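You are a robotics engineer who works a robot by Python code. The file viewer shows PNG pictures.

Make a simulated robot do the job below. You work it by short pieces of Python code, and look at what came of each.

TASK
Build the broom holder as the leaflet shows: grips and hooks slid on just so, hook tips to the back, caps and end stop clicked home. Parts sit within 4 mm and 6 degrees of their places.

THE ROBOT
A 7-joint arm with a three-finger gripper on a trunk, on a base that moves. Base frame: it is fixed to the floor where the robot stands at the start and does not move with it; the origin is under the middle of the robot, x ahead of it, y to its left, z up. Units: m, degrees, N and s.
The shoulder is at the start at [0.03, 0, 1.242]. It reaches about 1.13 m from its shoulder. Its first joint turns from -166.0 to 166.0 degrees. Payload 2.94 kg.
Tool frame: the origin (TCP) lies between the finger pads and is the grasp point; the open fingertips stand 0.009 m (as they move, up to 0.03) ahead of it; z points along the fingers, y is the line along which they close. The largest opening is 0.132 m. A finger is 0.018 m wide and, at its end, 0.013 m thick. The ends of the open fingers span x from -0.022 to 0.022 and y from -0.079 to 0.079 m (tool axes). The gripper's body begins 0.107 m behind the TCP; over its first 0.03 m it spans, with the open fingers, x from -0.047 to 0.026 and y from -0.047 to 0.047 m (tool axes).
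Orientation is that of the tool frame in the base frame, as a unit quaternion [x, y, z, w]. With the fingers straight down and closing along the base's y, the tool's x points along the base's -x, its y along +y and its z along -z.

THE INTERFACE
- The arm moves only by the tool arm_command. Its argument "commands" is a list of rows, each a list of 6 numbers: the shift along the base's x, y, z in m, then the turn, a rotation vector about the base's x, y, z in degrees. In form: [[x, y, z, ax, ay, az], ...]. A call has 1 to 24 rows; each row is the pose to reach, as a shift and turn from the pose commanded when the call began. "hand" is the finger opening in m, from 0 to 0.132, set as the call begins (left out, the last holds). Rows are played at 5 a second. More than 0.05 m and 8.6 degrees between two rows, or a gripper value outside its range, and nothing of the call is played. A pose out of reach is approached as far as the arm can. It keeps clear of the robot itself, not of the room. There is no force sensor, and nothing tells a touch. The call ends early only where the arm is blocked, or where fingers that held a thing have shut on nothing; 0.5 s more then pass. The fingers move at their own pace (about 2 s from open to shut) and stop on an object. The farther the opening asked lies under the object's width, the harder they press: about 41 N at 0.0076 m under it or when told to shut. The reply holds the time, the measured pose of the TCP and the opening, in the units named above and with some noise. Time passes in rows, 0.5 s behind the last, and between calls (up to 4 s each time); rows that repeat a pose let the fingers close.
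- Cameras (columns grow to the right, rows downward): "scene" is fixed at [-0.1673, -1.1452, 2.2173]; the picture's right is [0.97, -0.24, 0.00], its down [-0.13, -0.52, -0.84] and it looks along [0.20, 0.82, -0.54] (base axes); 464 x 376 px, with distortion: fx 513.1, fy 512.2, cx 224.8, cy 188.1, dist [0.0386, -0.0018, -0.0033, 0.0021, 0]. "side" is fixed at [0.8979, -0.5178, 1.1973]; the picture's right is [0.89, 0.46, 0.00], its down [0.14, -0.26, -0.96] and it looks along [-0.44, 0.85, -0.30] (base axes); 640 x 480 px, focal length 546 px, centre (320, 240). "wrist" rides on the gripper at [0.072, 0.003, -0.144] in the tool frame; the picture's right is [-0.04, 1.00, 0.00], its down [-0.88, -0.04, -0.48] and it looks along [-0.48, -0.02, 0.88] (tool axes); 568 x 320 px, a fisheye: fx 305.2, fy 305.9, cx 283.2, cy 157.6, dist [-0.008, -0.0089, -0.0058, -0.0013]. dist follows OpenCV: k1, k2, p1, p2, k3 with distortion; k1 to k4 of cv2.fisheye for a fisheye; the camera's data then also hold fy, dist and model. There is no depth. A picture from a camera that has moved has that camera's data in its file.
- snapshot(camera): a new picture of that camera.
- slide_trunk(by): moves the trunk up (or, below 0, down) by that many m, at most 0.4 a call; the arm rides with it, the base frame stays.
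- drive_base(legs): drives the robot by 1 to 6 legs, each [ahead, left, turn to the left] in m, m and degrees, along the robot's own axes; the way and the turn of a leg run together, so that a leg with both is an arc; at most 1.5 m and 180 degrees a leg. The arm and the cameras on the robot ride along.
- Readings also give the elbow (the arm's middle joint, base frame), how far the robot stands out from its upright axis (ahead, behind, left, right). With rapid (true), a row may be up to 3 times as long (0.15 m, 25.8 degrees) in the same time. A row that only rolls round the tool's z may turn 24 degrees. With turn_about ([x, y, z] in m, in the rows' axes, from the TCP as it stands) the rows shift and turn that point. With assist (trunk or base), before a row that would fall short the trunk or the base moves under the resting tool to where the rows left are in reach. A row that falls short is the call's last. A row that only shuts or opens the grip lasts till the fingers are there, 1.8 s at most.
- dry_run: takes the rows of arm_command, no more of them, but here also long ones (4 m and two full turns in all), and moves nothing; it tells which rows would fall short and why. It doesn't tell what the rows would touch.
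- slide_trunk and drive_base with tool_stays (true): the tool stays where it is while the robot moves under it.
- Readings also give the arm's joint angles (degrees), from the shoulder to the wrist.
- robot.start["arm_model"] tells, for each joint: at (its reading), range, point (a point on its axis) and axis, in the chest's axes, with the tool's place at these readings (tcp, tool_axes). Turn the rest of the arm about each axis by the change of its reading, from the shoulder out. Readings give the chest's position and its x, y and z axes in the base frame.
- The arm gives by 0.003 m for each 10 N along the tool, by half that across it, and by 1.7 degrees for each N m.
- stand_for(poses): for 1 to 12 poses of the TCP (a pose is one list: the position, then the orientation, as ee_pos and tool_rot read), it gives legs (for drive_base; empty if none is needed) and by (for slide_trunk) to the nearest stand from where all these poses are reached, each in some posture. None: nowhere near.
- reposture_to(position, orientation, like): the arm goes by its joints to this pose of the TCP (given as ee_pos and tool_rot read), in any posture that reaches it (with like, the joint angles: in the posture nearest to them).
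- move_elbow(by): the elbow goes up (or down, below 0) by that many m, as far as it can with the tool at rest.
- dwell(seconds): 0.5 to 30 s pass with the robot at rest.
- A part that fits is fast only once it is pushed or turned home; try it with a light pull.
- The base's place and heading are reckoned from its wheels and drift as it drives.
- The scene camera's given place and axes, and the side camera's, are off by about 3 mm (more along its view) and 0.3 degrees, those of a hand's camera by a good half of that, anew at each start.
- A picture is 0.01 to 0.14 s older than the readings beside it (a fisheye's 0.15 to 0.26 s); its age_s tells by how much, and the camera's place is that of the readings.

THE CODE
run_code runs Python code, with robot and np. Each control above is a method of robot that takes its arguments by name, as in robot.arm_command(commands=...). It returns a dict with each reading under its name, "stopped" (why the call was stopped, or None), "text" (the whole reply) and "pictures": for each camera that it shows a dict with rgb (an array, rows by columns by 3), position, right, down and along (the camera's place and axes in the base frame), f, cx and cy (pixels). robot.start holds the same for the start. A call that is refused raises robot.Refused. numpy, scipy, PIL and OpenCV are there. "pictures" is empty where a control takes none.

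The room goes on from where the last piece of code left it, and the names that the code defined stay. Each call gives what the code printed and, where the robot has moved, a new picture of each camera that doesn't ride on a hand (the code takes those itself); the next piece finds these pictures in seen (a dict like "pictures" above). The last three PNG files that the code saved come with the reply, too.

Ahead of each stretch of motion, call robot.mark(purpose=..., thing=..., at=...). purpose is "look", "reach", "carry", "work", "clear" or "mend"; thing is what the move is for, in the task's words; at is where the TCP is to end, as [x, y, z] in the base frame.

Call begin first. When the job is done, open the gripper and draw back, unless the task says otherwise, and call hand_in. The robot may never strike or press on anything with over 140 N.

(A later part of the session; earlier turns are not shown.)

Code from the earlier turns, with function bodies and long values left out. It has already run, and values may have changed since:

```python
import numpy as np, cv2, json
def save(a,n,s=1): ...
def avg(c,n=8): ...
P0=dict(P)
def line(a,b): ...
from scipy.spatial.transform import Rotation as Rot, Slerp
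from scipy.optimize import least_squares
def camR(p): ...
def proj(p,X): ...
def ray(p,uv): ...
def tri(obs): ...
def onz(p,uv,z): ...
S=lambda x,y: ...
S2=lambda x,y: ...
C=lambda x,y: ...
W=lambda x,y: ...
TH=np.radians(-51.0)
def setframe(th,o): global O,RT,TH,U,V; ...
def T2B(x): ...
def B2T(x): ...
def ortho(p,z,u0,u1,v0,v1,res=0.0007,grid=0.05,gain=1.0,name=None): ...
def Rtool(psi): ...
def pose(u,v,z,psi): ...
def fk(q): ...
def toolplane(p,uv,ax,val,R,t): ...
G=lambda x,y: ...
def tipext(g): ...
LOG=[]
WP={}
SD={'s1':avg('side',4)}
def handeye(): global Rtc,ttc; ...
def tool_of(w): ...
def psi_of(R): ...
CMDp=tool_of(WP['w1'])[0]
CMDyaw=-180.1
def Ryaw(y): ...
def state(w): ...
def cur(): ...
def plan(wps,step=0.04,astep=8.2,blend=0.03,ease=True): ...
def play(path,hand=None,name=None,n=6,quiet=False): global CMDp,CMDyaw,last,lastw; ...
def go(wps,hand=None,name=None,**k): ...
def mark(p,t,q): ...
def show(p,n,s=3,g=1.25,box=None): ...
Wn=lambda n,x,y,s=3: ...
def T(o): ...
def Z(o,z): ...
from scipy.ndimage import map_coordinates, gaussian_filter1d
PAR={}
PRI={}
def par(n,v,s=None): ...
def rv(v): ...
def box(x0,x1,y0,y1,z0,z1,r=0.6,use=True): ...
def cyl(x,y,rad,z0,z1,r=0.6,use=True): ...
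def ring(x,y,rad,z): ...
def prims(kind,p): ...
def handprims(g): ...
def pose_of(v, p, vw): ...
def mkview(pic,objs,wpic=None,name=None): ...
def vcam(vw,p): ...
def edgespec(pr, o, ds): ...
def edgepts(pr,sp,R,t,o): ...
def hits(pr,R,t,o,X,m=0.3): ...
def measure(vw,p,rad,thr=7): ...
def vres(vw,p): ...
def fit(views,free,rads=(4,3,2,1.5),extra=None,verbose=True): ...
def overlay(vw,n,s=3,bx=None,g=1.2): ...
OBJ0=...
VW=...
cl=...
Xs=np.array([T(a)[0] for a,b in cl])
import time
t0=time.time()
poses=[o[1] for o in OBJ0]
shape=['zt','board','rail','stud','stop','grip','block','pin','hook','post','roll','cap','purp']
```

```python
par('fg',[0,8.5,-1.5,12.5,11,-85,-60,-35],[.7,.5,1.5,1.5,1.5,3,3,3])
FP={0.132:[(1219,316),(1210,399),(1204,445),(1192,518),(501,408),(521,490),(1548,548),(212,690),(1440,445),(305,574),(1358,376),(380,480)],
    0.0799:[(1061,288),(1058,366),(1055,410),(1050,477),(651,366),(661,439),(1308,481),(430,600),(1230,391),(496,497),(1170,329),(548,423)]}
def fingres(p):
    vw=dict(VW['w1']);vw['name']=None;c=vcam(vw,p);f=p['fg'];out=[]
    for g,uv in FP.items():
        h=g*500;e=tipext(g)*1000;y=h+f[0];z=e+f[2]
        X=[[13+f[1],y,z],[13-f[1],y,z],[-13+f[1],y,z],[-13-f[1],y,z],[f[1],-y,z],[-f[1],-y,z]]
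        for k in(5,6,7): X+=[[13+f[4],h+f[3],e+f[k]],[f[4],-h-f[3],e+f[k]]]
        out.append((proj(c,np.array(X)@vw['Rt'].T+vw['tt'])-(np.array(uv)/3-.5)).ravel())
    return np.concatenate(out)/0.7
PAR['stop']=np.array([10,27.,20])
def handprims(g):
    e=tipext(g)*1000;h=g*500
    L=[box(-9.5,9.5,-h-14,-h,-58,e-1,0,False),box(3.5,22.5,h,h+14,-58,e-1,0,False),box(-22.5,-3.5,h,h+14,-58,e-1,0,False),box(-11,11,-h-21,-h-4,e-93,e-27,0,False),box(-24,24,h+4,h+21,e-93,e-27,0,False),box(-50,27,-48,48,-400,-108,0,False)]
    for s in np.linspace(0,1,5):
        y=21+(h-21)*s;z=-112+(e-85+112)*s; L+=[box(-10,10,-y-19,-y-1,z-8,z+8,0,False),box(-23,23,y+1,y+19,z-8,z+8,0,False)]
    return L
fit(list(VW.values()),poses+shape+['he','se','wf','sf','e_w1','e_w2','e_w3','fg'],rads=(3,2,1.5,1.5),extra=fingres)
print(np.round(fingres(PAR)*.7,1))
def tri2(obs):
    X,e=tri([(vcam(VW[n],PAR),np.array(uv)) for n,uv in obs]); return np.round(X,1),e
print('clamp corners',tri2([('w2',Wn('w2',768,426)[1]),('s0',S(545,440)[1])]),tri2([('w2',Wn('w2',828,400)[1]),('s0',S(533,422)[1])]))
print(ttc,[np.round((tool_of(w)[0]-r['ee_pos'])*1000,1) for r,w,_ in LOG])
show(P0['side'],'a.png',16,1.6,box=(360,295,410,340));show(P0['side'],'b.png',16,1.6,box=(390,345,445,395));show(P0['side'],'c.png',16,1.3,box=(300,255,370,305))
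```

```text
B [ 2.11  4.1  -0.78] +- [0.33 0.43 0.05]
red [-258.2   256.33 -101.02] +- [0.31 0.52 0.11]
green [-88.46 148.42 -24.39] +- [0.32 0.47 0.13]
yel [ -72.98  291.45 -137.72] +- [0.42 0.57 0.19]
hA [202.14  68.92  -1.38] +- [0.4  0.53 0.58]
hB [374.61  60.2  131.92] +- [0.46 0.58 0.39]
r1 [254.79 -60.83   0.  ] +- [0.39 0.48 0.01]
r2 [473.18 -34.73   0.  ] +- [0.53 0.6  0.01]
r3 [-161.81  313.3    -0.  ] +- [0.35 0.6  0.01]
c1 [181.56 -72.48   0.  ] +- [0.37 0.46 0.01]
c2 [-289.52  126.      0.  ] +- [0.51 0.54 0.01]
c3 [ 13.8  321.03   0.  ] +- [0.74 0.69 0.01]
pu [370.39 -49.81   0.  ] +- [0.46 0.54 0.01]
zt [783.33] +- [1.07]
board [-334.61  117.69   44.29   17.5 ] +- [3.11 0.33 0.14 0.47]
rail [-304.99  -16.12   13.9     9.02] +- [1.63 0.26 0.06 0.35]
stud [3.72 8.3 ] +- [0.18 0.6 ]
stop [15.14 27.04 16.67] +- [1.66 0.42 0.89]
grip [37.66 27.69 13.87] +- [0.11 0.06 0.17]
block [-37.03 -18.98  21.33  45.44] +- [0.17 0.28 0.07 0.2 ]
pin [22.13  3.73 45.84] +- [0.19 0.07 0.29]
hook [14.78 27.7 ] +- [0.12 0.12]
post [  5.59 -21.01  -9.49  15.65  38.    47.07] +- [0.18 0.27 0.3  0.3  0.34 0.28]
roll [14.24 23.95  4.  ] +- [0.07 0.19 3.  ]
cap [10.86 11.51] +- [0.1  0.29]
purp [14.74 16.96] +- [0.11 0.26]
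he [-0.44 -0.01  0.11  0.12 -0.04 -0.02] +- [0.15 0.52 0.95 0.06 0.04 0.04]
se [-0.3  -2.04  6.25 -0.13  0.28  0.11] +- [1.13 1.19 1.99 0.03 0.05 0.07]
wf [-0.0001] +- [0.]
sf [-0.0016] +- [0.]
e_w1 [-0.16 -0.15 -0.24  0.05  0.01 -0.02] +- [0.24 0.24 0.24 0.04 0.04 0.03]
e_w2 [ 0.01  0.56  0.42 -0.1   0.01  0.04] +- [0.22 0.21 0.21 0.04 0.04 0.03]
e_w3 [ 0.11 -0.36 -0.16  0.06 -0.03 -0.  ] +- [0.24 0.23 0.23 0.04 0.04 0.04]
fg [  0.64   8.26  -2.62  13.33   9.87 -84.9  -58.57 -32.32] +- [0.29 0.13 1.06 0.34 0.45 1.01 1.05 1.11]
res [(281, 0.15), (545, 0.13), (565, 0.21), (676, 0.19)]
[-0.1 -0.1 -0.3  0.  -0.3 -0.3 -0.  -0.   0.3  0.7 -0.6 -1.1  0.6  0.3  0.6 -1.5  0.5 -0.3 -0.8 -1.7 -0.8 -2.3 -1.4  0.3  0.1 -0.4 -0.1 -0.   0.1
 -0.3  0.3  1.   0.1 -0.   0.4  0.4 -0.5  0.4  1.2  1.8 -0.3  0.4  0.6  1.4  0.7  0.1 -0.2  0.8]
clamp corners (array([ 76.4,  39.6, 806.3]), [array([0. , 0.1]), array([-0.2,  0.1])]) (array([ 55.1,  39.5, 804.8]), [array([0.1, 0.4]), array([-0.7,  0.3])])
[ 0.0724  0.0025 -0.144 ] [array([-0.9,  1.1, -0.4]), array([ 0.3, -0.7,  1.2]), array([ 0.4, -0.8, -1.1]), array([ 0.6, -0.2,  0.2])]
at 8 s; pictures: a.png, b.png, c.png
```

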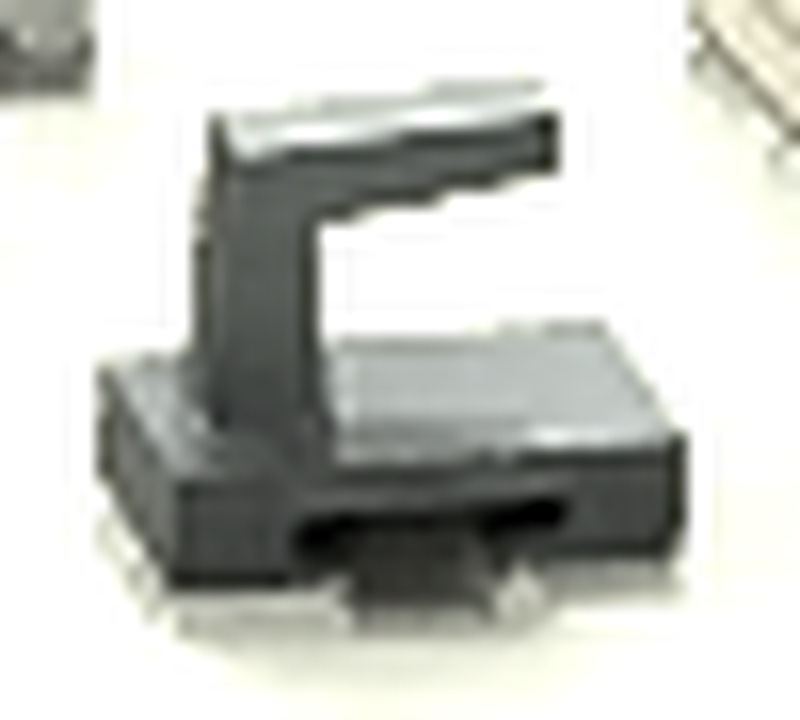

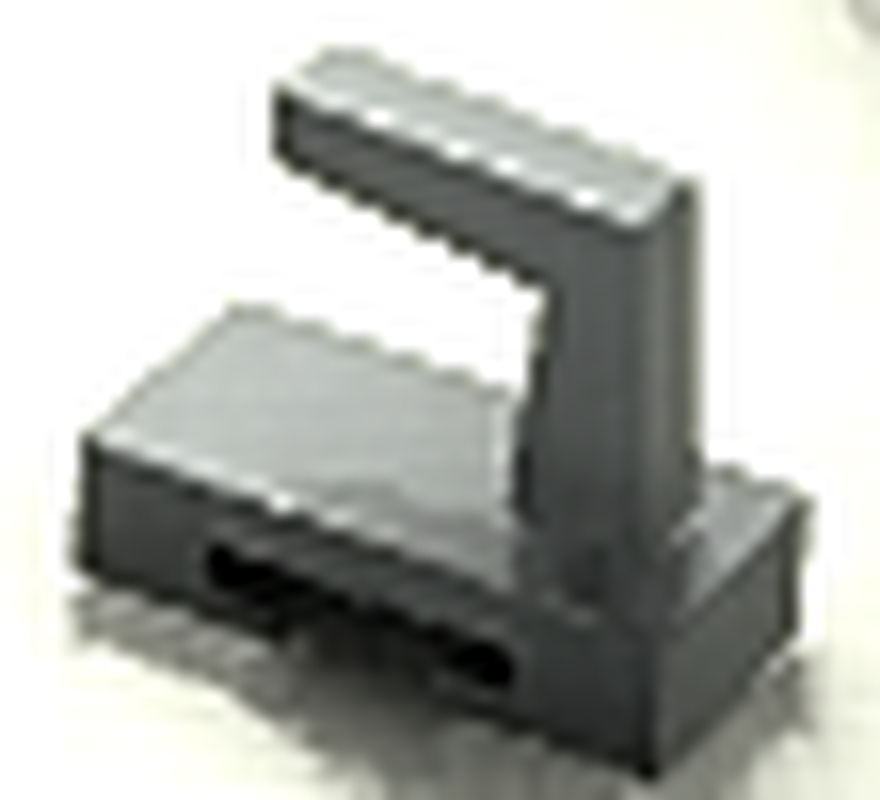

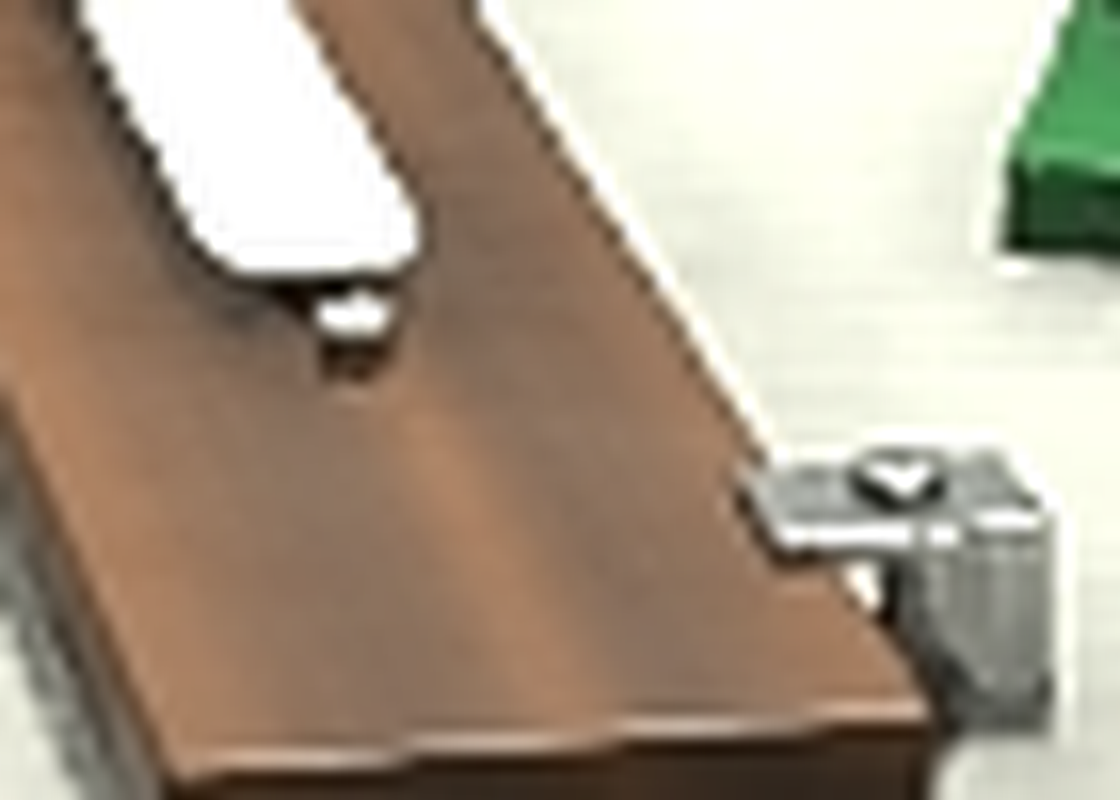

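```python
CMDtilt=np.zeros(3)  # rotation vector (deg, base axes) put on top of the upright pose
def Rcmd(yaw,tilt): return Rot.from_rotvec(np.radians(tilt))*Ryaw(yaw)
def play(path,hand=None,name=None,n=6,quiet=False,tilt=None):
    global CMDp,CMDyaw,CMDtilt,last,lastw
    path=np.array(path,float); t0=CMDtilt.copy(); t1=t0 if tilt is None else np.array(tilt)
    fr=np.minimum(1,np.arange(1,len(path)+1)/max(1,len(path)-1))
    path=np.c_[path,t0+(t1-t0)*fr[:,None]]
    k=max(int(np.ceil(len(path)/24)),int(np.ceil(np.ptp(np.r_[path[:,3],cur()[3]])/175)))
    for ch in np.array_split(path,k):
        R0=Rcmd(CMDyaw,CMDtilt).inv()
        rows=[[*map(float,T2B(q[:3])-CMDp),*map(float,np.degrees((Rcmd(q[3]+np.degrees(TH),q[4:])*R0).as_rotvec()))] for q in ch]
        last=robot.arm_command(commands=rows,**({} if hand is None else dict(hand=hand)))
        CMDp=T2B(ch[-1][:3]);CMDyaw=ch[-1][3]+np.degrees(TH);CMDtilt=ch[-1][4:].copy()
        if last['stopped']: print('STOPPED',last['text']);break
    lastw=avg('wrist',n); lastw['gap']=last['finger_gap']; LOG.append((last,lastw,(CMDp.copy(),CMDyaw,CMDtilt.copy())))
    if name: WP[name]=lastw; SD[name]=avg('side',4)
    if not quiet: print('t',last['time_s'],'rows',len(path),'gap',last['finger_gap'],state(lastw))
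    if last['stopped']: raise RuntimeError('stopped')
    return last
def meas(w=None):
    t,R=tool_of(w or lastw); c=cur()[3]; return np.array([*(B2T(t)*1000),c+(psi_of(R)-c+180)%360-180])
MM=np.array([1000,1000,1000,1.])
def err(): return meas()-cur()*MM
def upright(): 
    z=tool_of(lastw)[1].apply([0,0,1]); return CMDtilt+np.degrees(np.cross(z,[0,0,-1]))
def go(wps,hand=None,name=None,off=0,tilt=None,**k): return play(plan([(np.array(w,float)-off)/MM for w in wps],**k),hand,name,tilt=tilt)
def grip(h,name=None): return play([cur()],h,name)
def mark(p,t,q): robot.mark(purpose=p,thing=t,at=[round(float(x),4) for x in T2B(np.array(q[:3])/1000)])
def at(n,x=0,y=0): return (PAR[n][:2]+(rv([0,0,PAR[n][2]])@[x,y,0])[:2])
zt=PAR['zt'][0]
q=[*at('red',-28),zt+25+30,PAR['red'][2]]; print(q,err())
mark('reach','red grip',q)
E=err()
go([[q[0],q[1],868,q[3]],q],hand=0.06,off=E,tilt=upright(),name='w4',step=0.025,blend=0.015)
VW['w4']=mkview(WP['w4'],OBJ0,name='w4')
par('red4',PAR['red'],5); v=mkview(WP['w4'],[('grip','red4')]); fit([v],['red4'])
overlay(VW['w4'],'a.png');show(SD['w4'],'c.png',8,box=(340,160,460,280))
```

```text
[np.float64(-252.84307239941222), np.float64(283.8152582939914), np.float64(838.325538658329), np.float64(-101.0245293797414)] [-0.1424 -1.7077  1.9954  0.113 ]
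t 9.4 rows 4 gap 0.0599 tcp(table mm) [-253.5  283.7  836.1] psi -100.81 lean(u,v) [-0.1   0.07] | cmd [-252.7  285.5  836.3] psi -101.14
red4 [-258.78  256.06 -100.8 ] +- [0.04 0.05 0.08]
res [(257, 0.47)]
at 9 s; pictures: scene, side, a.png, c.png
```

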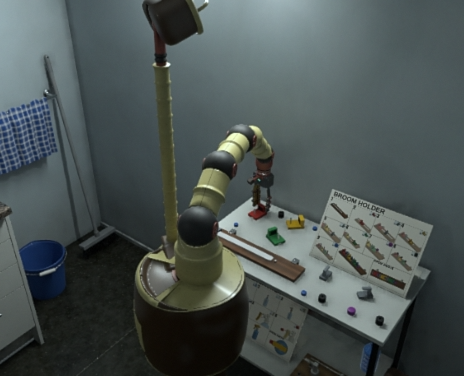

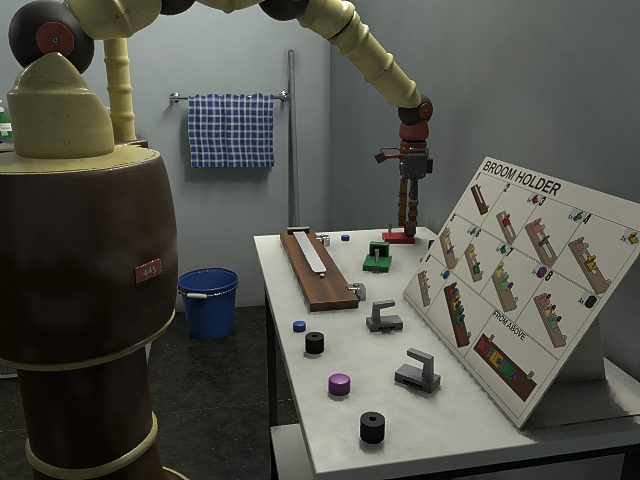

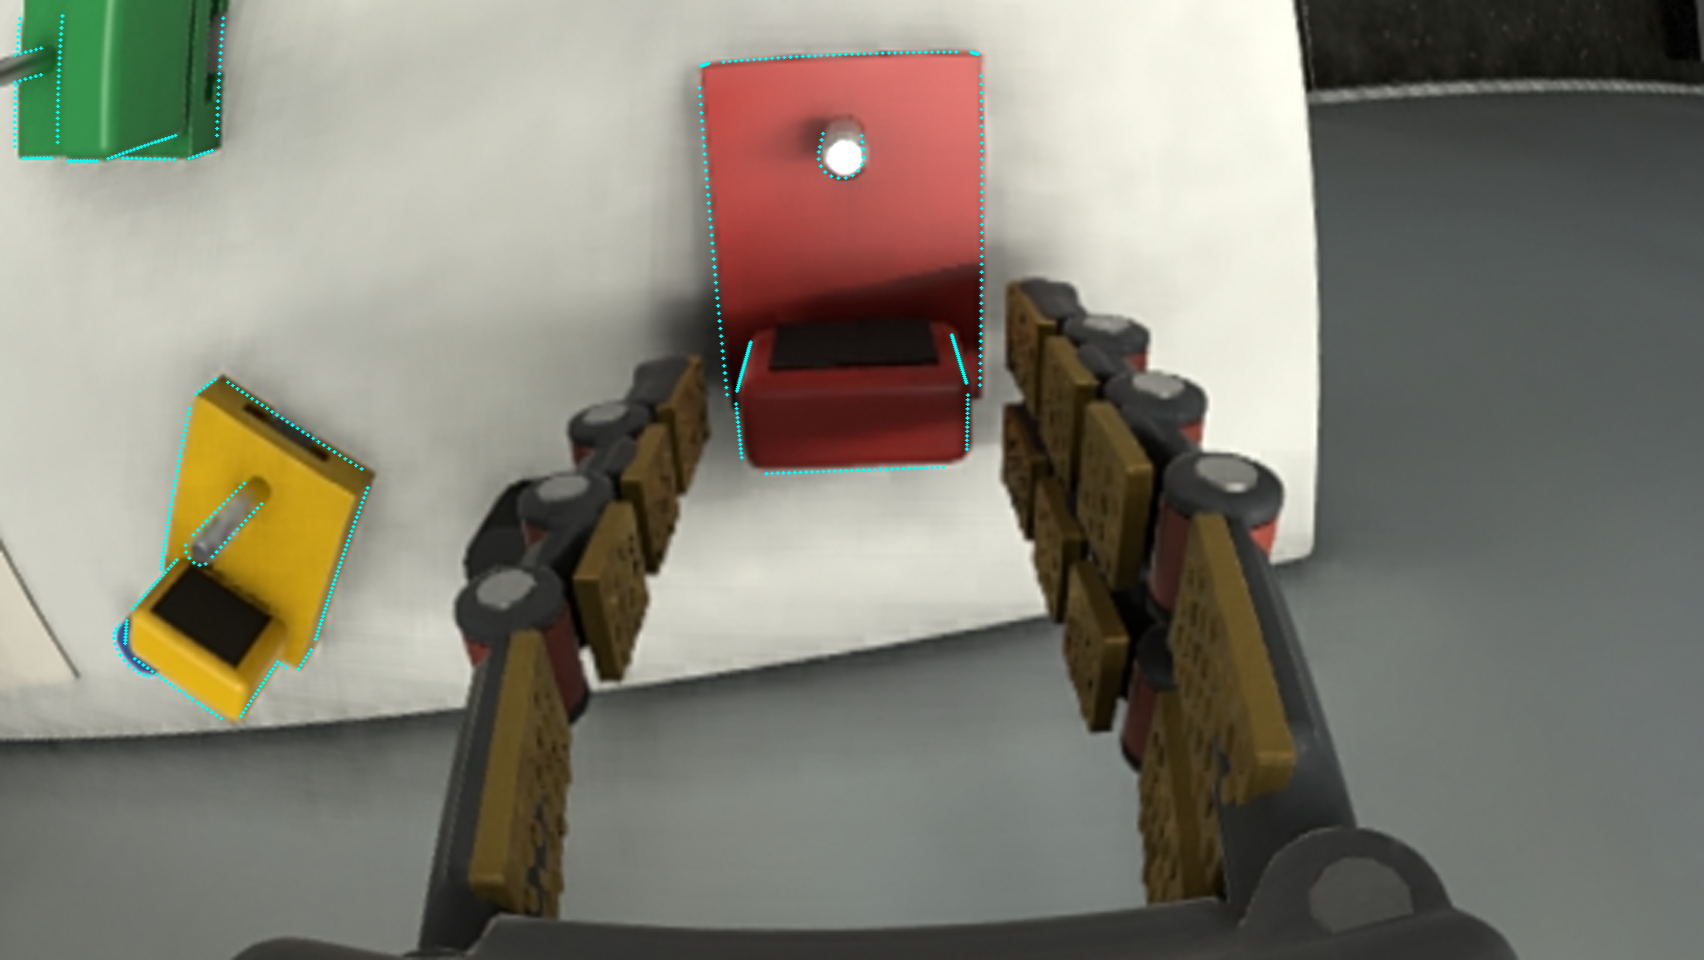

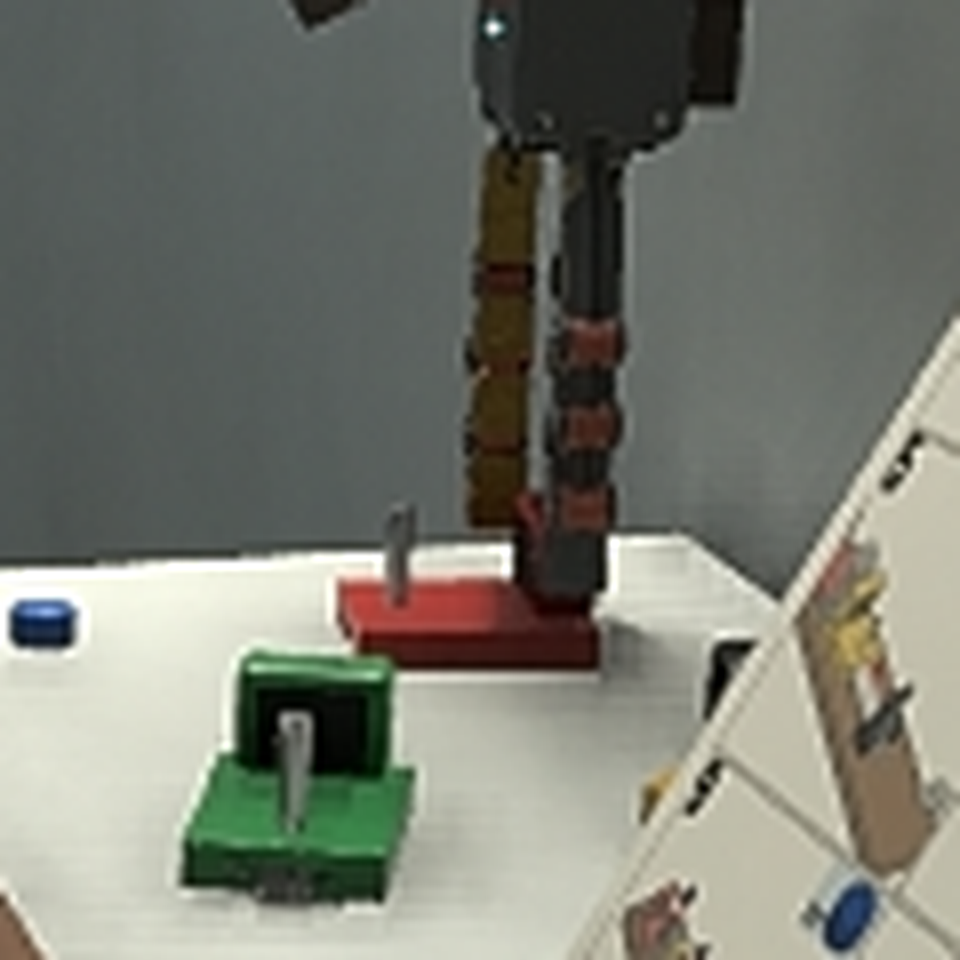

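```python
w=avg('wrist',6);w['gap']=0.0599;print(state(w),w['age_s'],WP['w4']['age_s'],B2T(last['ee_pos']),last['tool_rot'],tool_of(w)[1].as_quat())
print(np.abs(w['rgb']-WP['w4']['rgb']).mean())
for ww in (WP['w4'],w):
    PAR.pop('e_tmp',None); v=mkview(ww,OBJ0,name='tmp'); PRI['e_tmp']=(np.zeros(6),np.array([3,3,3,1,1,1.])); fit([v],['e_tmp'])
print(last['text'])
```

```text
tcp(table mm) [-253.5  283.7  836.1] psi -100.81 lean(u,v) [-0.1   0.07] | cmd [-252.7  285.5  836.3] psi -101.14 0.211 0.211 [-0.2538  0.2845  0.837 ] [-0.243, 0.97, 0.003, -0.001] [ 0.2435 -0.9699 -0.001  -0.0002]
1.1902753
e_tmp [-0.35  0.56 -0.92 -0.06 -0.08  0.1 ] +- [0.15 0.17 0.14 0.05 0.04 0.02]
res [(576, 0.23)]
e_tmp [-0.35  0.56 -0.92 -0.06 -0.08  0.1 ] +- [0.15 0.17 0.14 0.05 0.04 0.02]
res [(575, 0.23)]
time_s: 9.4
ee_pos: [0.489, 0.7681, 0.837]
tool_rot: [-0.243, 0.97, 0.003, -0.001]
finger_gap: 0.0599
joint angles: [-56.0, 61.1, 18.7, 50.7, 0.3, 48.9, 27.7]
elbow: [0.2938, 0.4749, 1.3506]
joints allow a turn about the tool's z of: [140.0, -200.0]
trunk travel left (down, up): [-0.306, 0.234]
robot x, y, heading: [0.0293, 0.1281, -0.1]
stands out: [0.525, 0.287, 0.706, 0.27]
chest position: [0.0328, 0.1335, 1.2401]
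chest axes: [[1.0, 0.0002, -0.0042], [-0.0002, 1.0, -0.0063], [0.0042, 0.0063, 1.0]]
at 9 s; pictures: none, as the robot has not moved
```

```python
grip(0.03,'w5')
par('@red',[28,0,0,-52.8,0,0],[5,5,5,3,.5,.5])
VW['w5']=mkview(WP['w5'],[('grip','@red')]+[o for o in OBJ0 if o[1]!='red'],name='w5')
for n in('w1','w2','w3','w4'): PRI['e_'+n]=(np.zeros(6),np.array([1,1,1,.15,.15,.15]))
fit([VW['w5']],['@red'])
fit(list(VW.values()),poses+shape+['he','se','fg','@red']+['e_'+n for n in VW if n[0]=='w'],rads=(3,2,1.5,1.5),extra=fingres)
overlay(VW['w5'],'a.png');
```

```text
t 10.5 rows 1 gap 0.0434 tcp(table mm) [-255.9  284.   836. ] psi -100.82 lean(u,v) [-0.14 -0.09] | cmd [-252.7  285.5  836.3] psi -101.14
@red [ 27.47   0.31   0.05 -53.03   0.07   0.57] +- [0.05 0.08 0.11 0.18 0.24 0.18]
res [(337, 0.36)]
B [ 1.15  4.29 -0.64] +- [0.56 0.54 0.07]
red [-260.51  256.81 -100.82] +- [0.3  0.5  0.09]
green [-89.97 148.99 -24.25] +- [0.44 0.48 0.1 ]
yel [ -74.75  292.71 -137.49] +- [0.45 0.54 0.1 ]
hA [201.59  69.99  -1.29] +- [0.71 0.67 0.59]
hB [374.97  61.62 132.03] +- [0.89 0.79 0.38]
r1 [254.76 -60.24   0.  ] +- [0.77 0.7  0.01]
r2 [474.19 -33.53   0.  ] +- [1.05 0.88 0.01]
r3 [-163.98  314.18   -0.  ] +- [0.35 0.55 0.01]
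c1 [181.3  -72.11   0.  ] +- [0.72 0.66 0.01]
c2 [-291.58  125.91   -0.  ] +- [0.53 0.55 0.01]
c3 [ 12.49 322.52  -0.  ] +- [0.75 0.65 0.01]
pu [370.89 -48.91  -0.  ] +- [0.9  0.79 0.01]
zt [781.85] +- [1.04]
board [-335.19  117.95   44.4    17.86] +- [3.11 0.36 0.15 0.47]
rail [-305.45  -16.15   13.93    8.98] +- [1.68 0.26 0.06 0.35]
stud [3.74 8.19] +- [0.18 0.6 ]
stop [15.19 27.08 16.74] +- [1.66 0.42 0.88]
grip [37.75 27.83 14.06] +- [0.1  0.06 0.14]
block [-37.25 -18.48  21.57  45.45] +- [0.13 0.17 0.06 0.15]
pin [22.27  3.73 46.02] +- [0.13 0.05 0.23]
hook [14.81 27.81] +- [0.12 0.12]
post [  5.63 -21.07  -9.54  15.73  38.27  47.33] +- [0.18 0.27 0.3  0.3  0.35 0.29]
roll [14.3 24.1  4. ] +- [0.06 0.17 3.  ]
cap [10.87 11.67] +- [0.1  0.28]
purp [14.81 17.01] +- [0.11 0.26]
he [-0.47 -0.26 -0.17  0.02 -0.03 -0.06] +- [0.21 0.5  0.9  0.06 0.07 0.05]
se [ 2.16 -1.76  2.82 -0.15  0.15  0.08] +- [1.59 1.17 1.95 0.03 0.07 0.07]
fg [  0.71   8.27  -2.64  13.27  10.12 -85.16 -58.87 -32.69] +- [0.29 0.13 1.03 0.34 0.46 0.97 1.01 1.08]
@red [ 27.35   0.7    0.06 -53.58   0.03   0.48] +- [0.48 0.29 0.13 1.04 0.26 0.22]
e_w1 [-0.77 -0.19 -0.52  0.02  0.05 -0.05] +- [0.87 0.8  0.7  0.1  0.1  0.06]
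e_w2 [ 0.83  0.18  1.01 -0.04  0.06 -0.03] +- [0.59 0.55 0.43 0.08 0.07 0.05]
e_w3 [ 2.4  -0.69  0.51  0.16  0.01 -0.1 ] +- [0.38 0.39 0.34 0.07 0.07 0.05]
e_w4 [ 1.85  0.21 -0.17  0.01  0.01 -0.  ] +- [0.35 0.36 0.33 0.07 0.07 0.05]
e_w5 [-0.29  0.03 -0.06 -0.02 -0.02  0.01] +- [0.24 0.23 0.23 0.04 0.05 0.04]
res [(284, 0.14), (568, 0.13), (563, 0.2), (676, 0.18), (578, 0.21), (519, 0.17)]
at 11 s; pictures: scene, side, a.png
```

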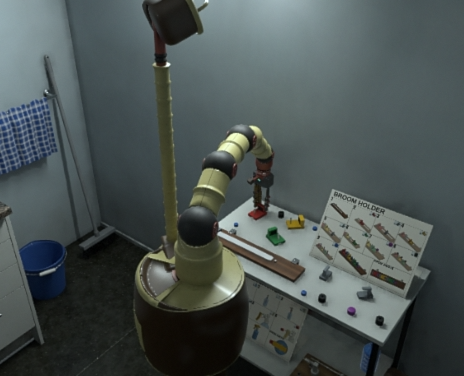

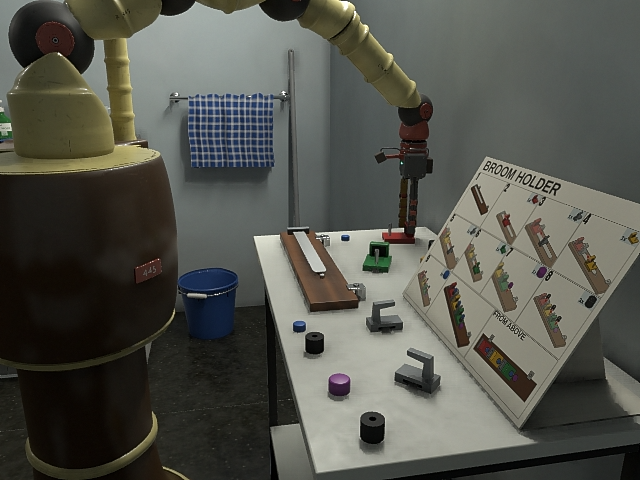

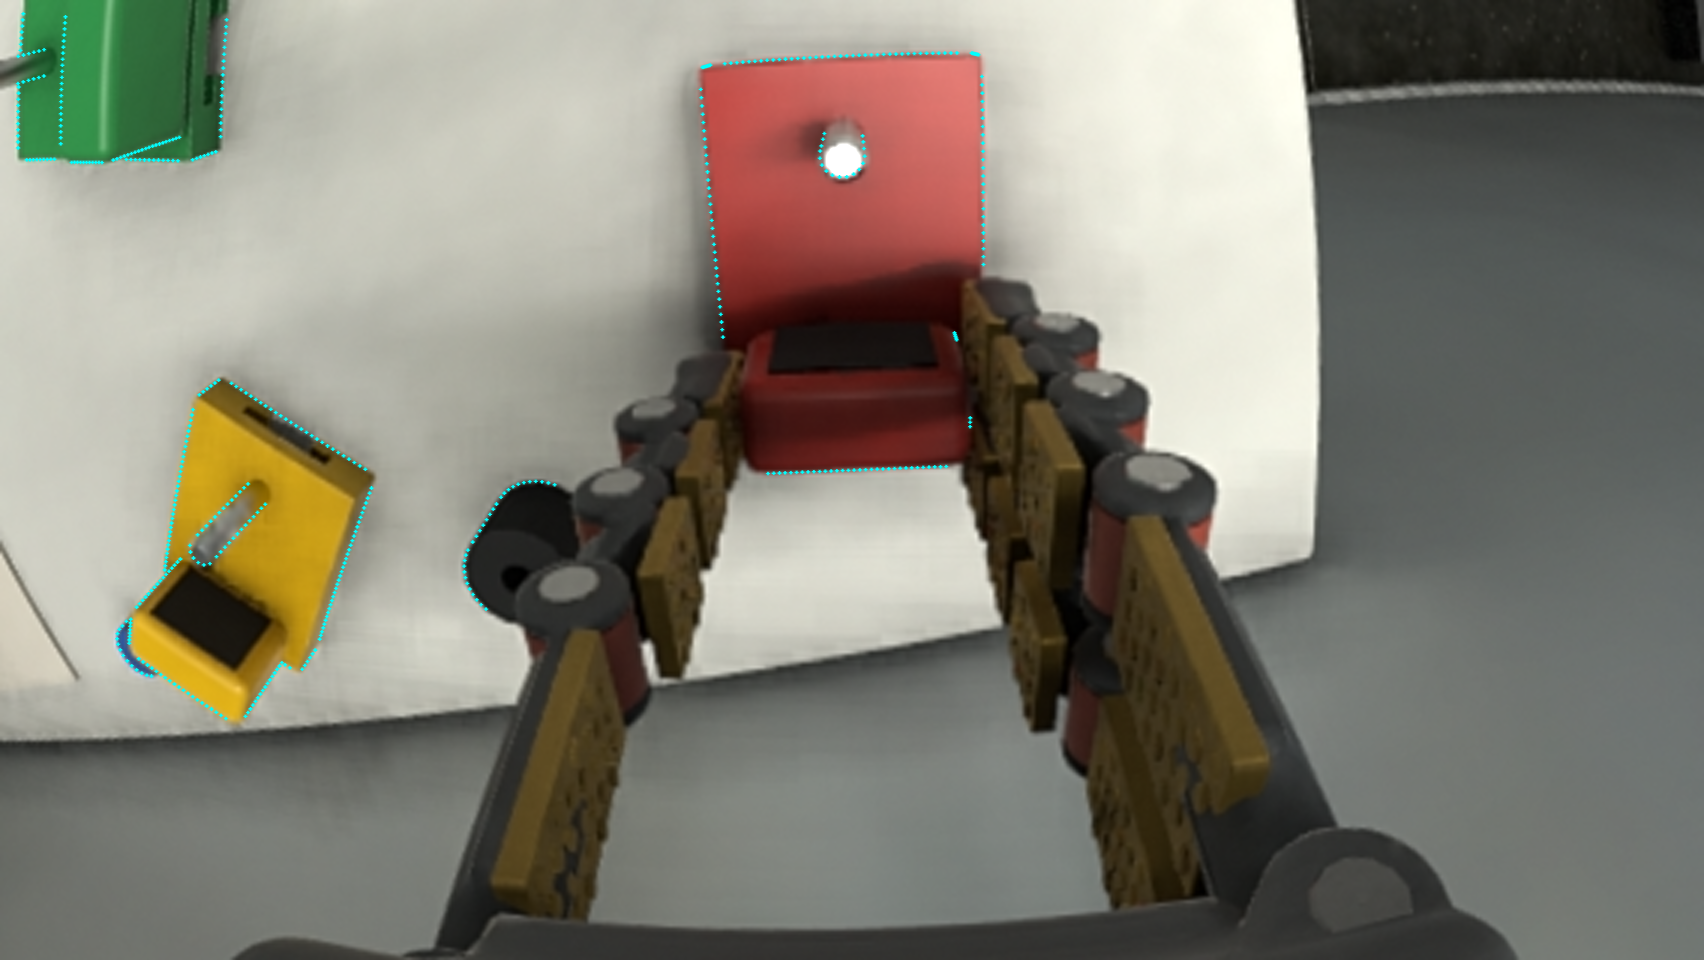

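```python
def plan(wps,step=0.042,astep=8.2,blend=0.03,tail=(0.001,0.006,0.02)):
    Q=np.array([cur()]+[np.array(w,float) for w in wps]); sc=np.array([1,1,1,step/astep]); Q=Q*sc
    pts=[Q[0]]
    for i in range(1,len(Q)-1):
        a,b=Q[i-1]-Q[i],Q[i+1]-Q[i]; la,lb=np.linalg.norm(a),np.linalg.norm(b)
        A=Q[i]+a/la*min(blend,la/2);B=Q[i]+b/lb*min(blend,lb/2)
        pts+=[(1-t)**2*A+2*t*(1-t)*Q[i]+t*t*B for t in np.linspace(0,1,12)]
    pts.append(Q[-1]); pts=np.array(pts); d=np.diff(pts,axis=0)
    s=np.r_[0,np.cumsum(np.maximum(np.linalg.norm(d[:,:3],axis=1),abs(d[:,3]))+1e-9)]
    tl=[]
    for t in tail:
        if t<step*0.75 and s[-1]-sum(tl)-t>t: tl.append(t)
    L=s[-1]-sum(tl); n=1
    while True:
        w=np.ones(n)
        if n>=2: w[0]=0.5
        if L/w.sum()<=step: break
        n+=1
    ss=np.cumsum(np.r_[w/w.sum()*L,tl[::-1]])
    return np.array([np.interp(ss,s,pts[:,k]) for k in range(4)]).T/sc
def fuse(r,w):
    if 'raw' in w: return
    t,R=tool_of(w); w['raw']=(t,R); t=(t+np.array(r['ee_pos']))/2; R=Rot.from_quat([R.as_quat(),Rot.from_quat(r['tool_rot']).as_quat()]).mean()
    Rc=(R*Rtc).as_matrix().T; w.update(position=t+R.apply(ttc),right=Rc[0],down=Rc[1],along=Rc[2])
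for r_,w_,_ in LOG: fuse(r_,w_)
_play=play
def play(path,hand=None,name=None,tilt=None):
    r=_play(path,hand,name,quiet=True,tilt=tilt); fuse(r,lastw); print('t',r['time_s'],'rows',len(path),'gap',r['finger_gap'],'j7',r['joint angles'][6],state(lastw)); return r
def addview(n,objs):
    VW[n]=mkview(WP[n],objs,name=n); PRI['e_'+n]=(np.zeros(6),np.array([.7,.7,.7,.1,.1,.1])); return VW[n]
for n in('w1','w2','w3','w4','w5'): addview(n,VW[n]['objs']); PAR['e_'+n]*=0.5
PAR['wf'][:]=0
def bundle(names=None,more=(),rads=(3,2,1.5),verbose=False,sh=None):
    names=names or list(VW); vs=[VW[n] for n in names]
    ps=sorted({o[1] for v in vs for o in v['objs']})
    fit(vs,ps+(shape if sh is None else sh)+['he','se','fg']+['e_'+v['name'] for v in vs if v['wr']],rads=rads,extra=fingres,verbose=verbose)
def pp(*ns):
    for n in ns: print(n,np.round(PAR[n],2))
bundle();pp('zt','B','board','rail','@red','he')
def zb(): return PAR['zt'][0]+PAR['board'][3]
def tcp_for(h,x,y,z,yaw):
    # TCP pose (table frame) that puts held thing h at x,y,z(bottom),yaw
    a=PAR[h]; psi=yaw-a[2]; d=rv([0,0,psi])@[a[0],a[1],a[3]]; return np.array([x-d[0],y-d[1],z-d[2],psi])
q=tcp_for('@red',*at('B',12+37.7),zb()+5,PAR['B'][2]);print(q)
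c=cur()*MM
mark('carry','red grip',q)
go([[c[0],c[1],905,c[3]],[q[0],q[1],905,q[3]],q],name='w6',off=np.array([-1,-1,.5,0]))
REST=[o for o in OBJ0 if o[1]!='red']
addview('w6',[('grip','@red')]+REST); fit([VW['w6']],['e_w6']); overlay(VW['w6'],'a.png')
VW['s6']=mkview(SD['w6'],[('grip','@red'),('board','B')],WP['w6']); overlay(VW['s6'],'b.png',10,(280,220,380,320)); del VW['s6']
```

```text
zt [782.73]
B [ 1.68  4.42 -0.71]
board [-334.85  117.7    44.32   17.63]
rail [-305.06  -16.16   13.91    8.98]
@red [ 27.86   1.5   -0.   -52.97   0.06   0.5 ]
he [-0.34 -0.26 -0.05  0.03 -0.08 -0.05]
[ 23.5033   2.6447 858.3422  -0.7046]
STOPPED time_s: 12.1
ee_pos: [0.4809, 0.6819, 0.9057]
tool_rot: [-0.424, 0.906, 0.004, 0.001]
finger_gap: 0.03
joint angles: [-52.5, 42.7, 25.6, 68.2, 0.5, 42.9, 2.0]
elbow: [0.2855, 0.4268, 1.4511]
joints allow a turn about the tool's z of: [170.0, -170.0]
trunk travel left (down, up): [-0.306, 0.234]
robot x, y, heading: [0.0293, 0.1282, -0.1]
stands out: [0.519, 0.287, 0.621, 0.27]
chest position: [0.0328, 0.1331, 1.2401]
chest axes: [[1.0, 0.0002, -0.0042], [-0.0003, 1.0, -0.006], [0.0042, 0.006, 1.0]]
stopped in row 5: the held thing left the tool; the commanded pose is now the measured one
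Traceback (most recent call last):
  File "code17", line 47, in <module>
    go([[c[0],c[1],905,c[3]],[q[0],q[1],905,q[3]],q],name='w6',off=np.array([-1,-1,.5,0]))
    ~~^^^^^^^^^^^^^^^^^^^^^^^^^^^^^^^^^^^^^^^^^^^^^^^^^^^^^^^^^^^^^^^^^^^^^^^^^^^^^^^^^^^^
  File "code14", line 26, in go
    def go(wps,hand=None,name=None,off=0,tilt=None,**k): return play(plan([(np.array(w,float)-off)/MM for w in wps],**k),hand,name,tilt=tilt)
                                                                ~~~~^^^^^^^^^^^^^^^^^^^^^^^^^^^^^^^^^^^^^^^^^^^^^^^^^^^^^^^^^^^^^^^^^^^^^^^^^
  File "code17", line 28, in play
    r=_play(path,hand,name,quiet=True,tilt=tilt); fuse(r,lastw); print('t',r['time_s'],'rows',len(path),'gap',r['finger_gap'],'j7',r['joint angles'][6],state(lastw)); return r
  File "code14", line 18, in play
    if last['stopped']: raise RuntimeError('stopped')
                        ^^^^^^^^^^^^^^^^^^^^^^^^^^^^^
RuntimeError: stopped
at 12 s; pictures: scene, side
```

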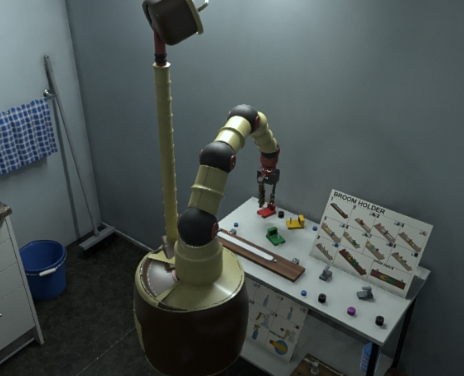

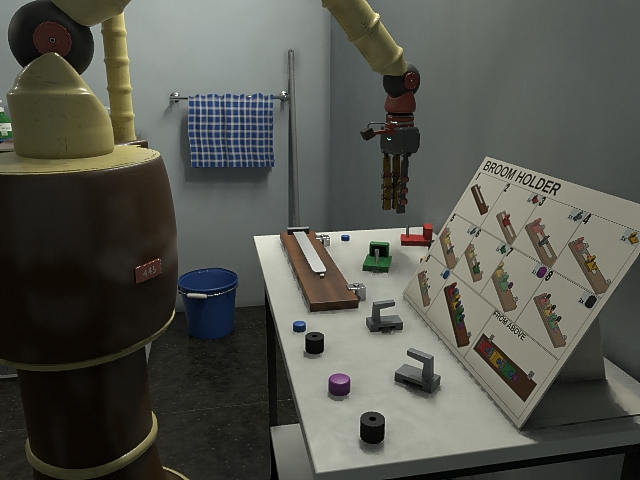

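```python
fuse(last,lastw); print(state(lastw))
w=avg('wrist',6); w['gap']=0.03; print(state(w))
show(w,'a.png'); show(avg('side',4),'c.png',8,box=(340,160,460,280)); show(WP['w5'],'b.png',10,1.8,box=(215,80,355,200))
```

```text
tcp(table mm) [-191.4  224.2  905.2] psi -78.84 lean(u,v) [-0.36  0.18] | cmd [ 24.5   3.6 857.8] psi -0.70
tcp(table mm) [-190.8  224.4  904.7] psi -78.83 lean(u,v) [-0.31  0.15] | cmd [ 24.5   3.6 857.8] psi -0.70
at 12 s; pictures: a.png, c.png, b.png
```

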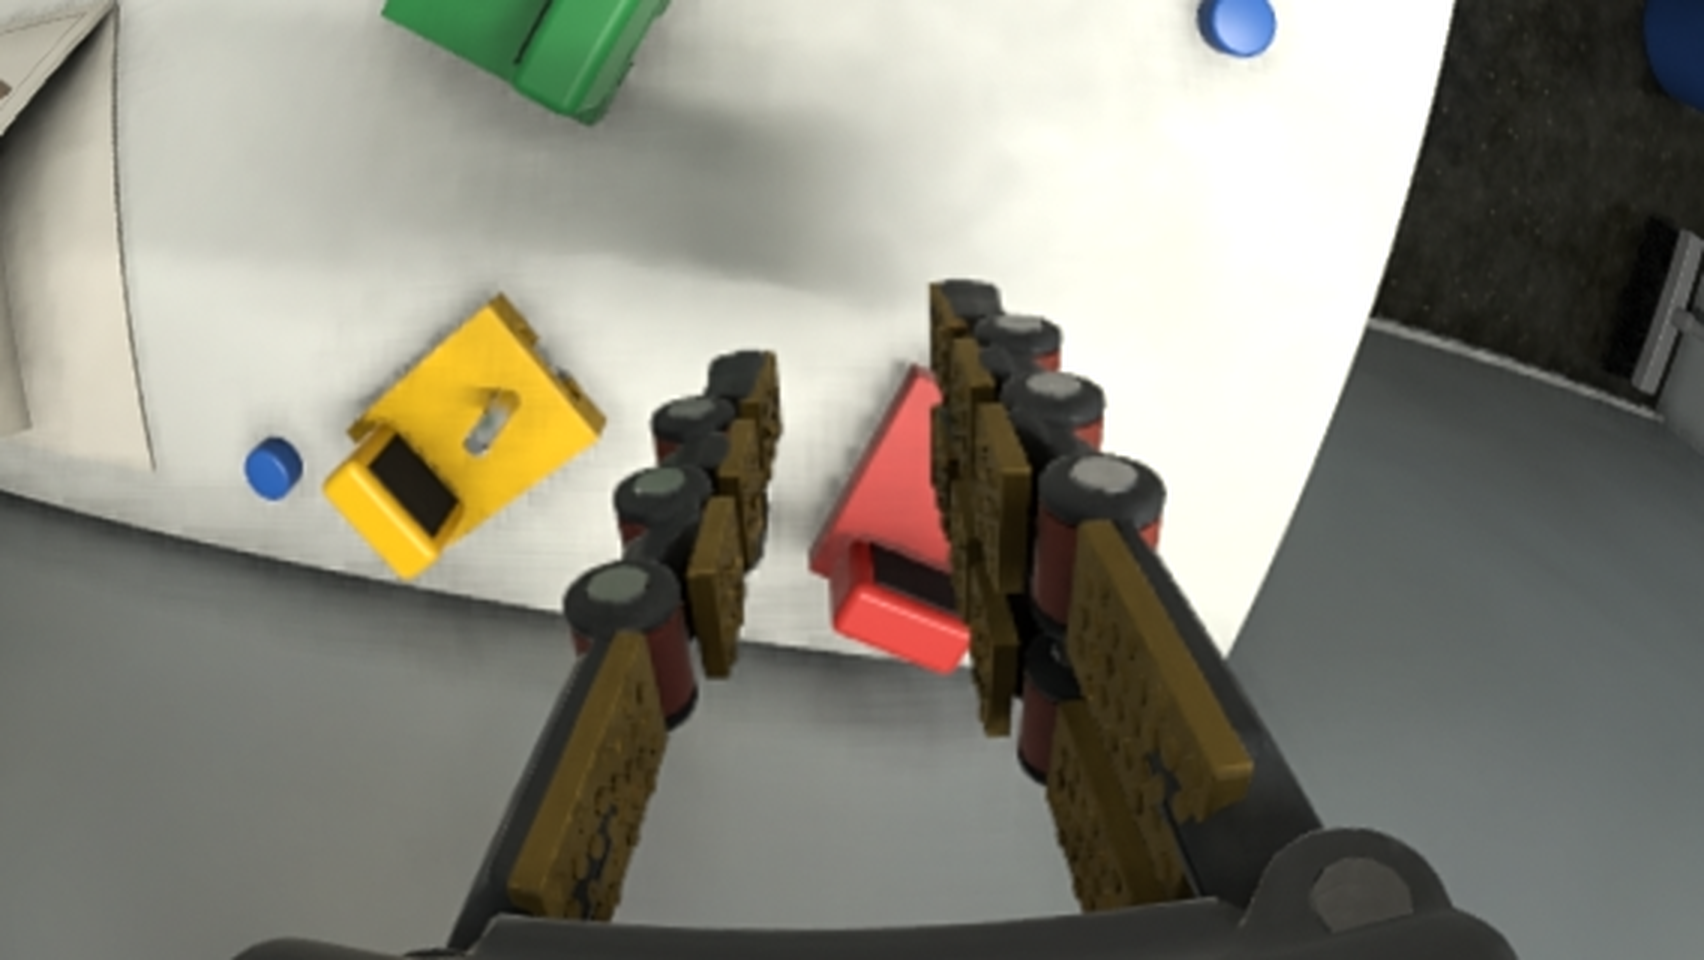

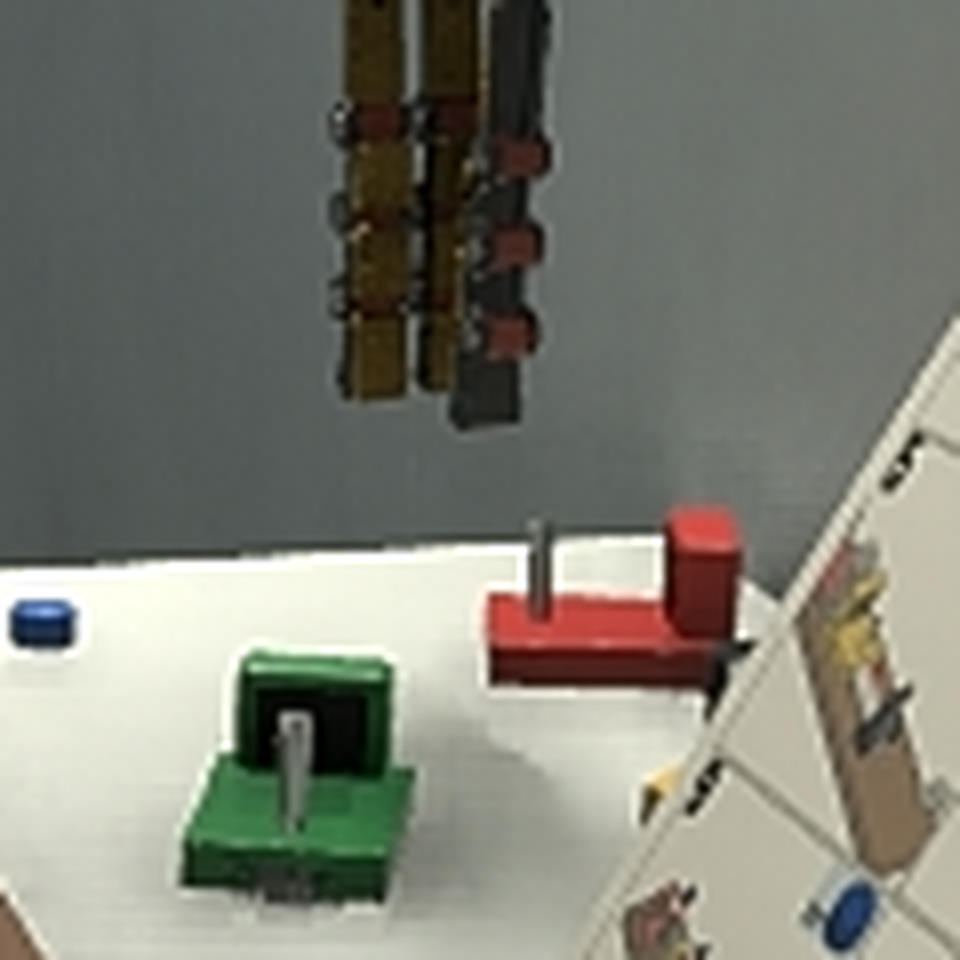

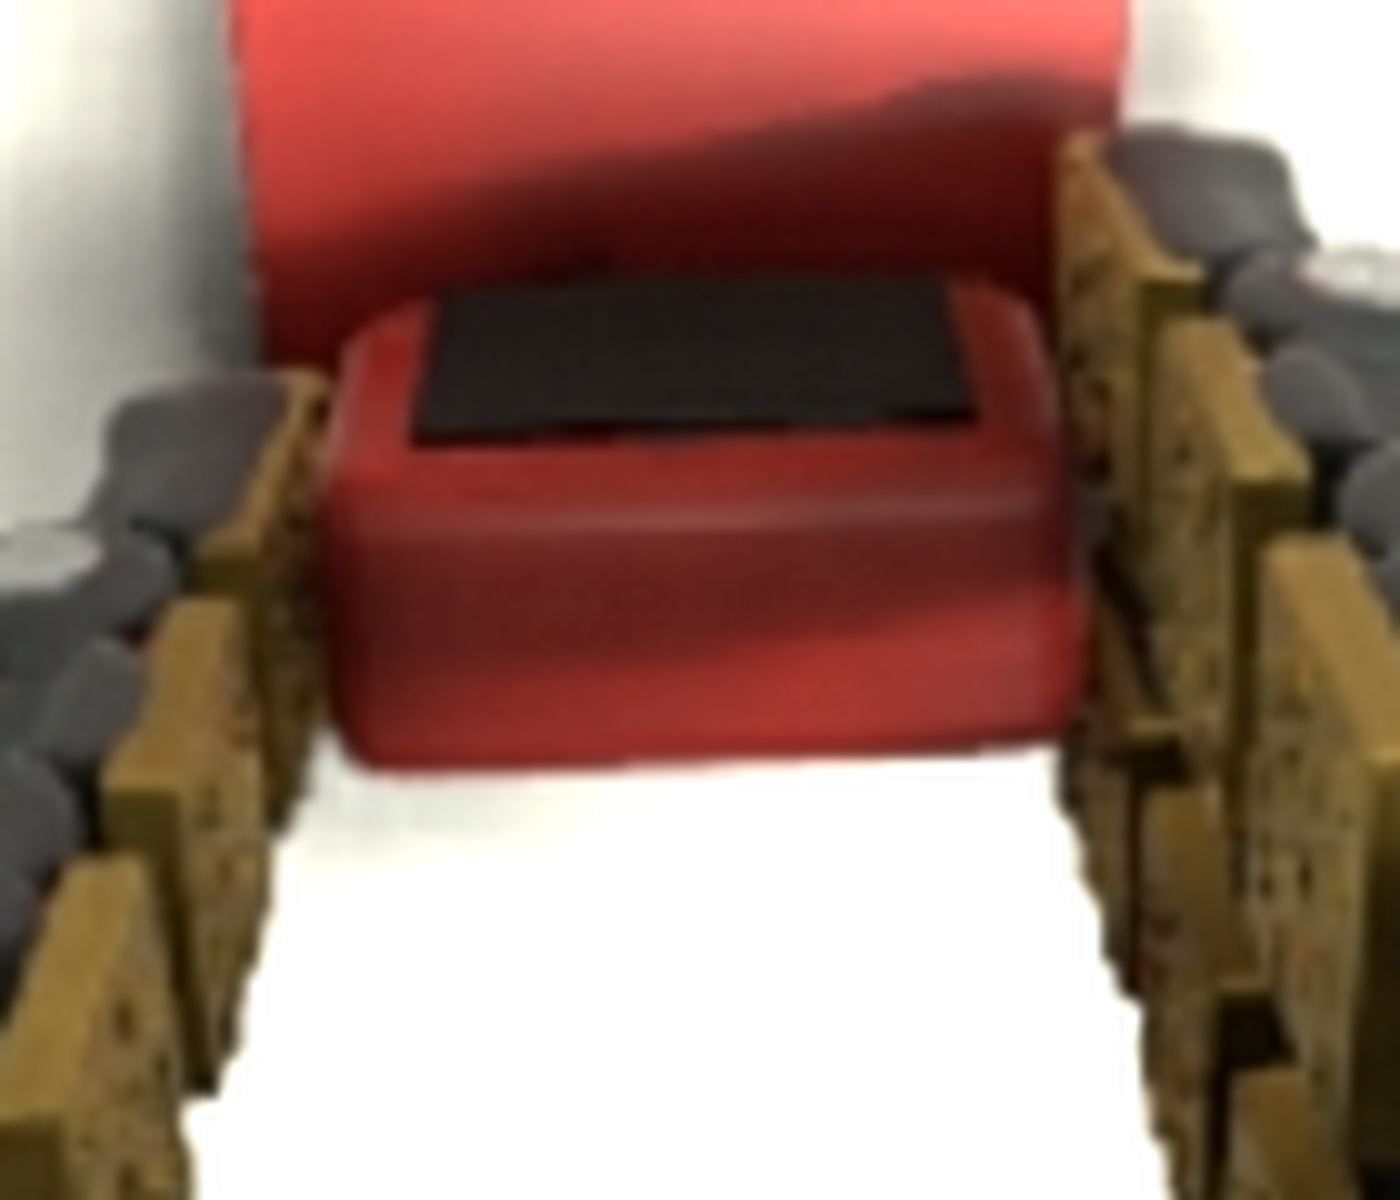

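```python
WP['w6']=lastw; SD['w6']=avg('side',4)
t,R=tool_of(lastw); CMDp=t.copy(); CMDyaw=psi_of(R)+np.degrees(TH); CMDtilt=np.degrees((R*Ryaw(CMDyaw).inv()).as_rotvec()); print(state(lastw),CMDtilt)
a=Z(Wn('w6',919,371),.7968);b=Z(Wn('w6',812,567),.7968);print(a,b)
d=(a-b)[:2];yaw=np.degrees(np.arctan2(d[1],d[0]));c=(a+b)[:2]/2+(rv([0,0,yaw])@[0,-27.7,0])[:2];print(c,yaw)
par('red2',[*c,yaw],20)
REST=[o for o in OBJ0 if o[1]!='red']
addview('w6',[('grip','red2')]+REST); fit([VW['w6']],['e_w6','red2'],rads=(5,4,3,2,1.5)); bundle(); pp('red2','r3','yel','zt','e_w6','he')
overlay(VW['w6'],'a.png')
v=mkview(SD['w6'],[('grip','red2'),('roll','r3'),('grip','green')],WP['w6']); overlay(v,'b.png',10,(360,200,460,280))
print('roller in red frame',rv([0,0,-PAR['red2'][2]])@[*(PAR['r3'][:2]-PAR['red2'][:2]),0])
print('table back edge',[Z(Wn('w6',*p),.783) for p in[(0,492),(300,570),(780,647)]])
```

```text
tcp(table mm) [-191.4  224.2  905.2] psi -78.84 lean(u,v) [-0.36  0.18] | cmd [-191.4  224.2  905.2] psi -78.84 [0.3982 0.0862 0.0007]
[-216.2  250.6  796.8] [-193.9  324.8  796.8]
[-231.5778  295.6727] -106.72757692028014
e_w6 [ 0.4  -0.16 -2.02  0.04  0.06 -0.11] +- [0.28 0.3  0.16 0.06 0.05 0.03]
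red2 [-230.7   297.59 -107.33] +- [0.11 0.21 0.22]
res [(388, 0.17)]
red2 [-230.6   297.96 -107.39]
r3 [-162.62  313.85    0.  ]
yel [ -73.77  292.22 -137.58]
zt [782.46]
e_w6 [ 0.37 -0.01 -1.64  0.03  0.05 -0.05]
he [-0.32 -0.21 -0.07  0.04 -0.08 -0.05]
roller in red frame [-35.475   60.1315   0.    ]
table back edge [array([215.2, 367.8, 783. ]), array([ 12. , 372.1, 783. ]), array([-187.4,  372.2,  783. ])]
at 12 s; pictures: a.png, b.png
```

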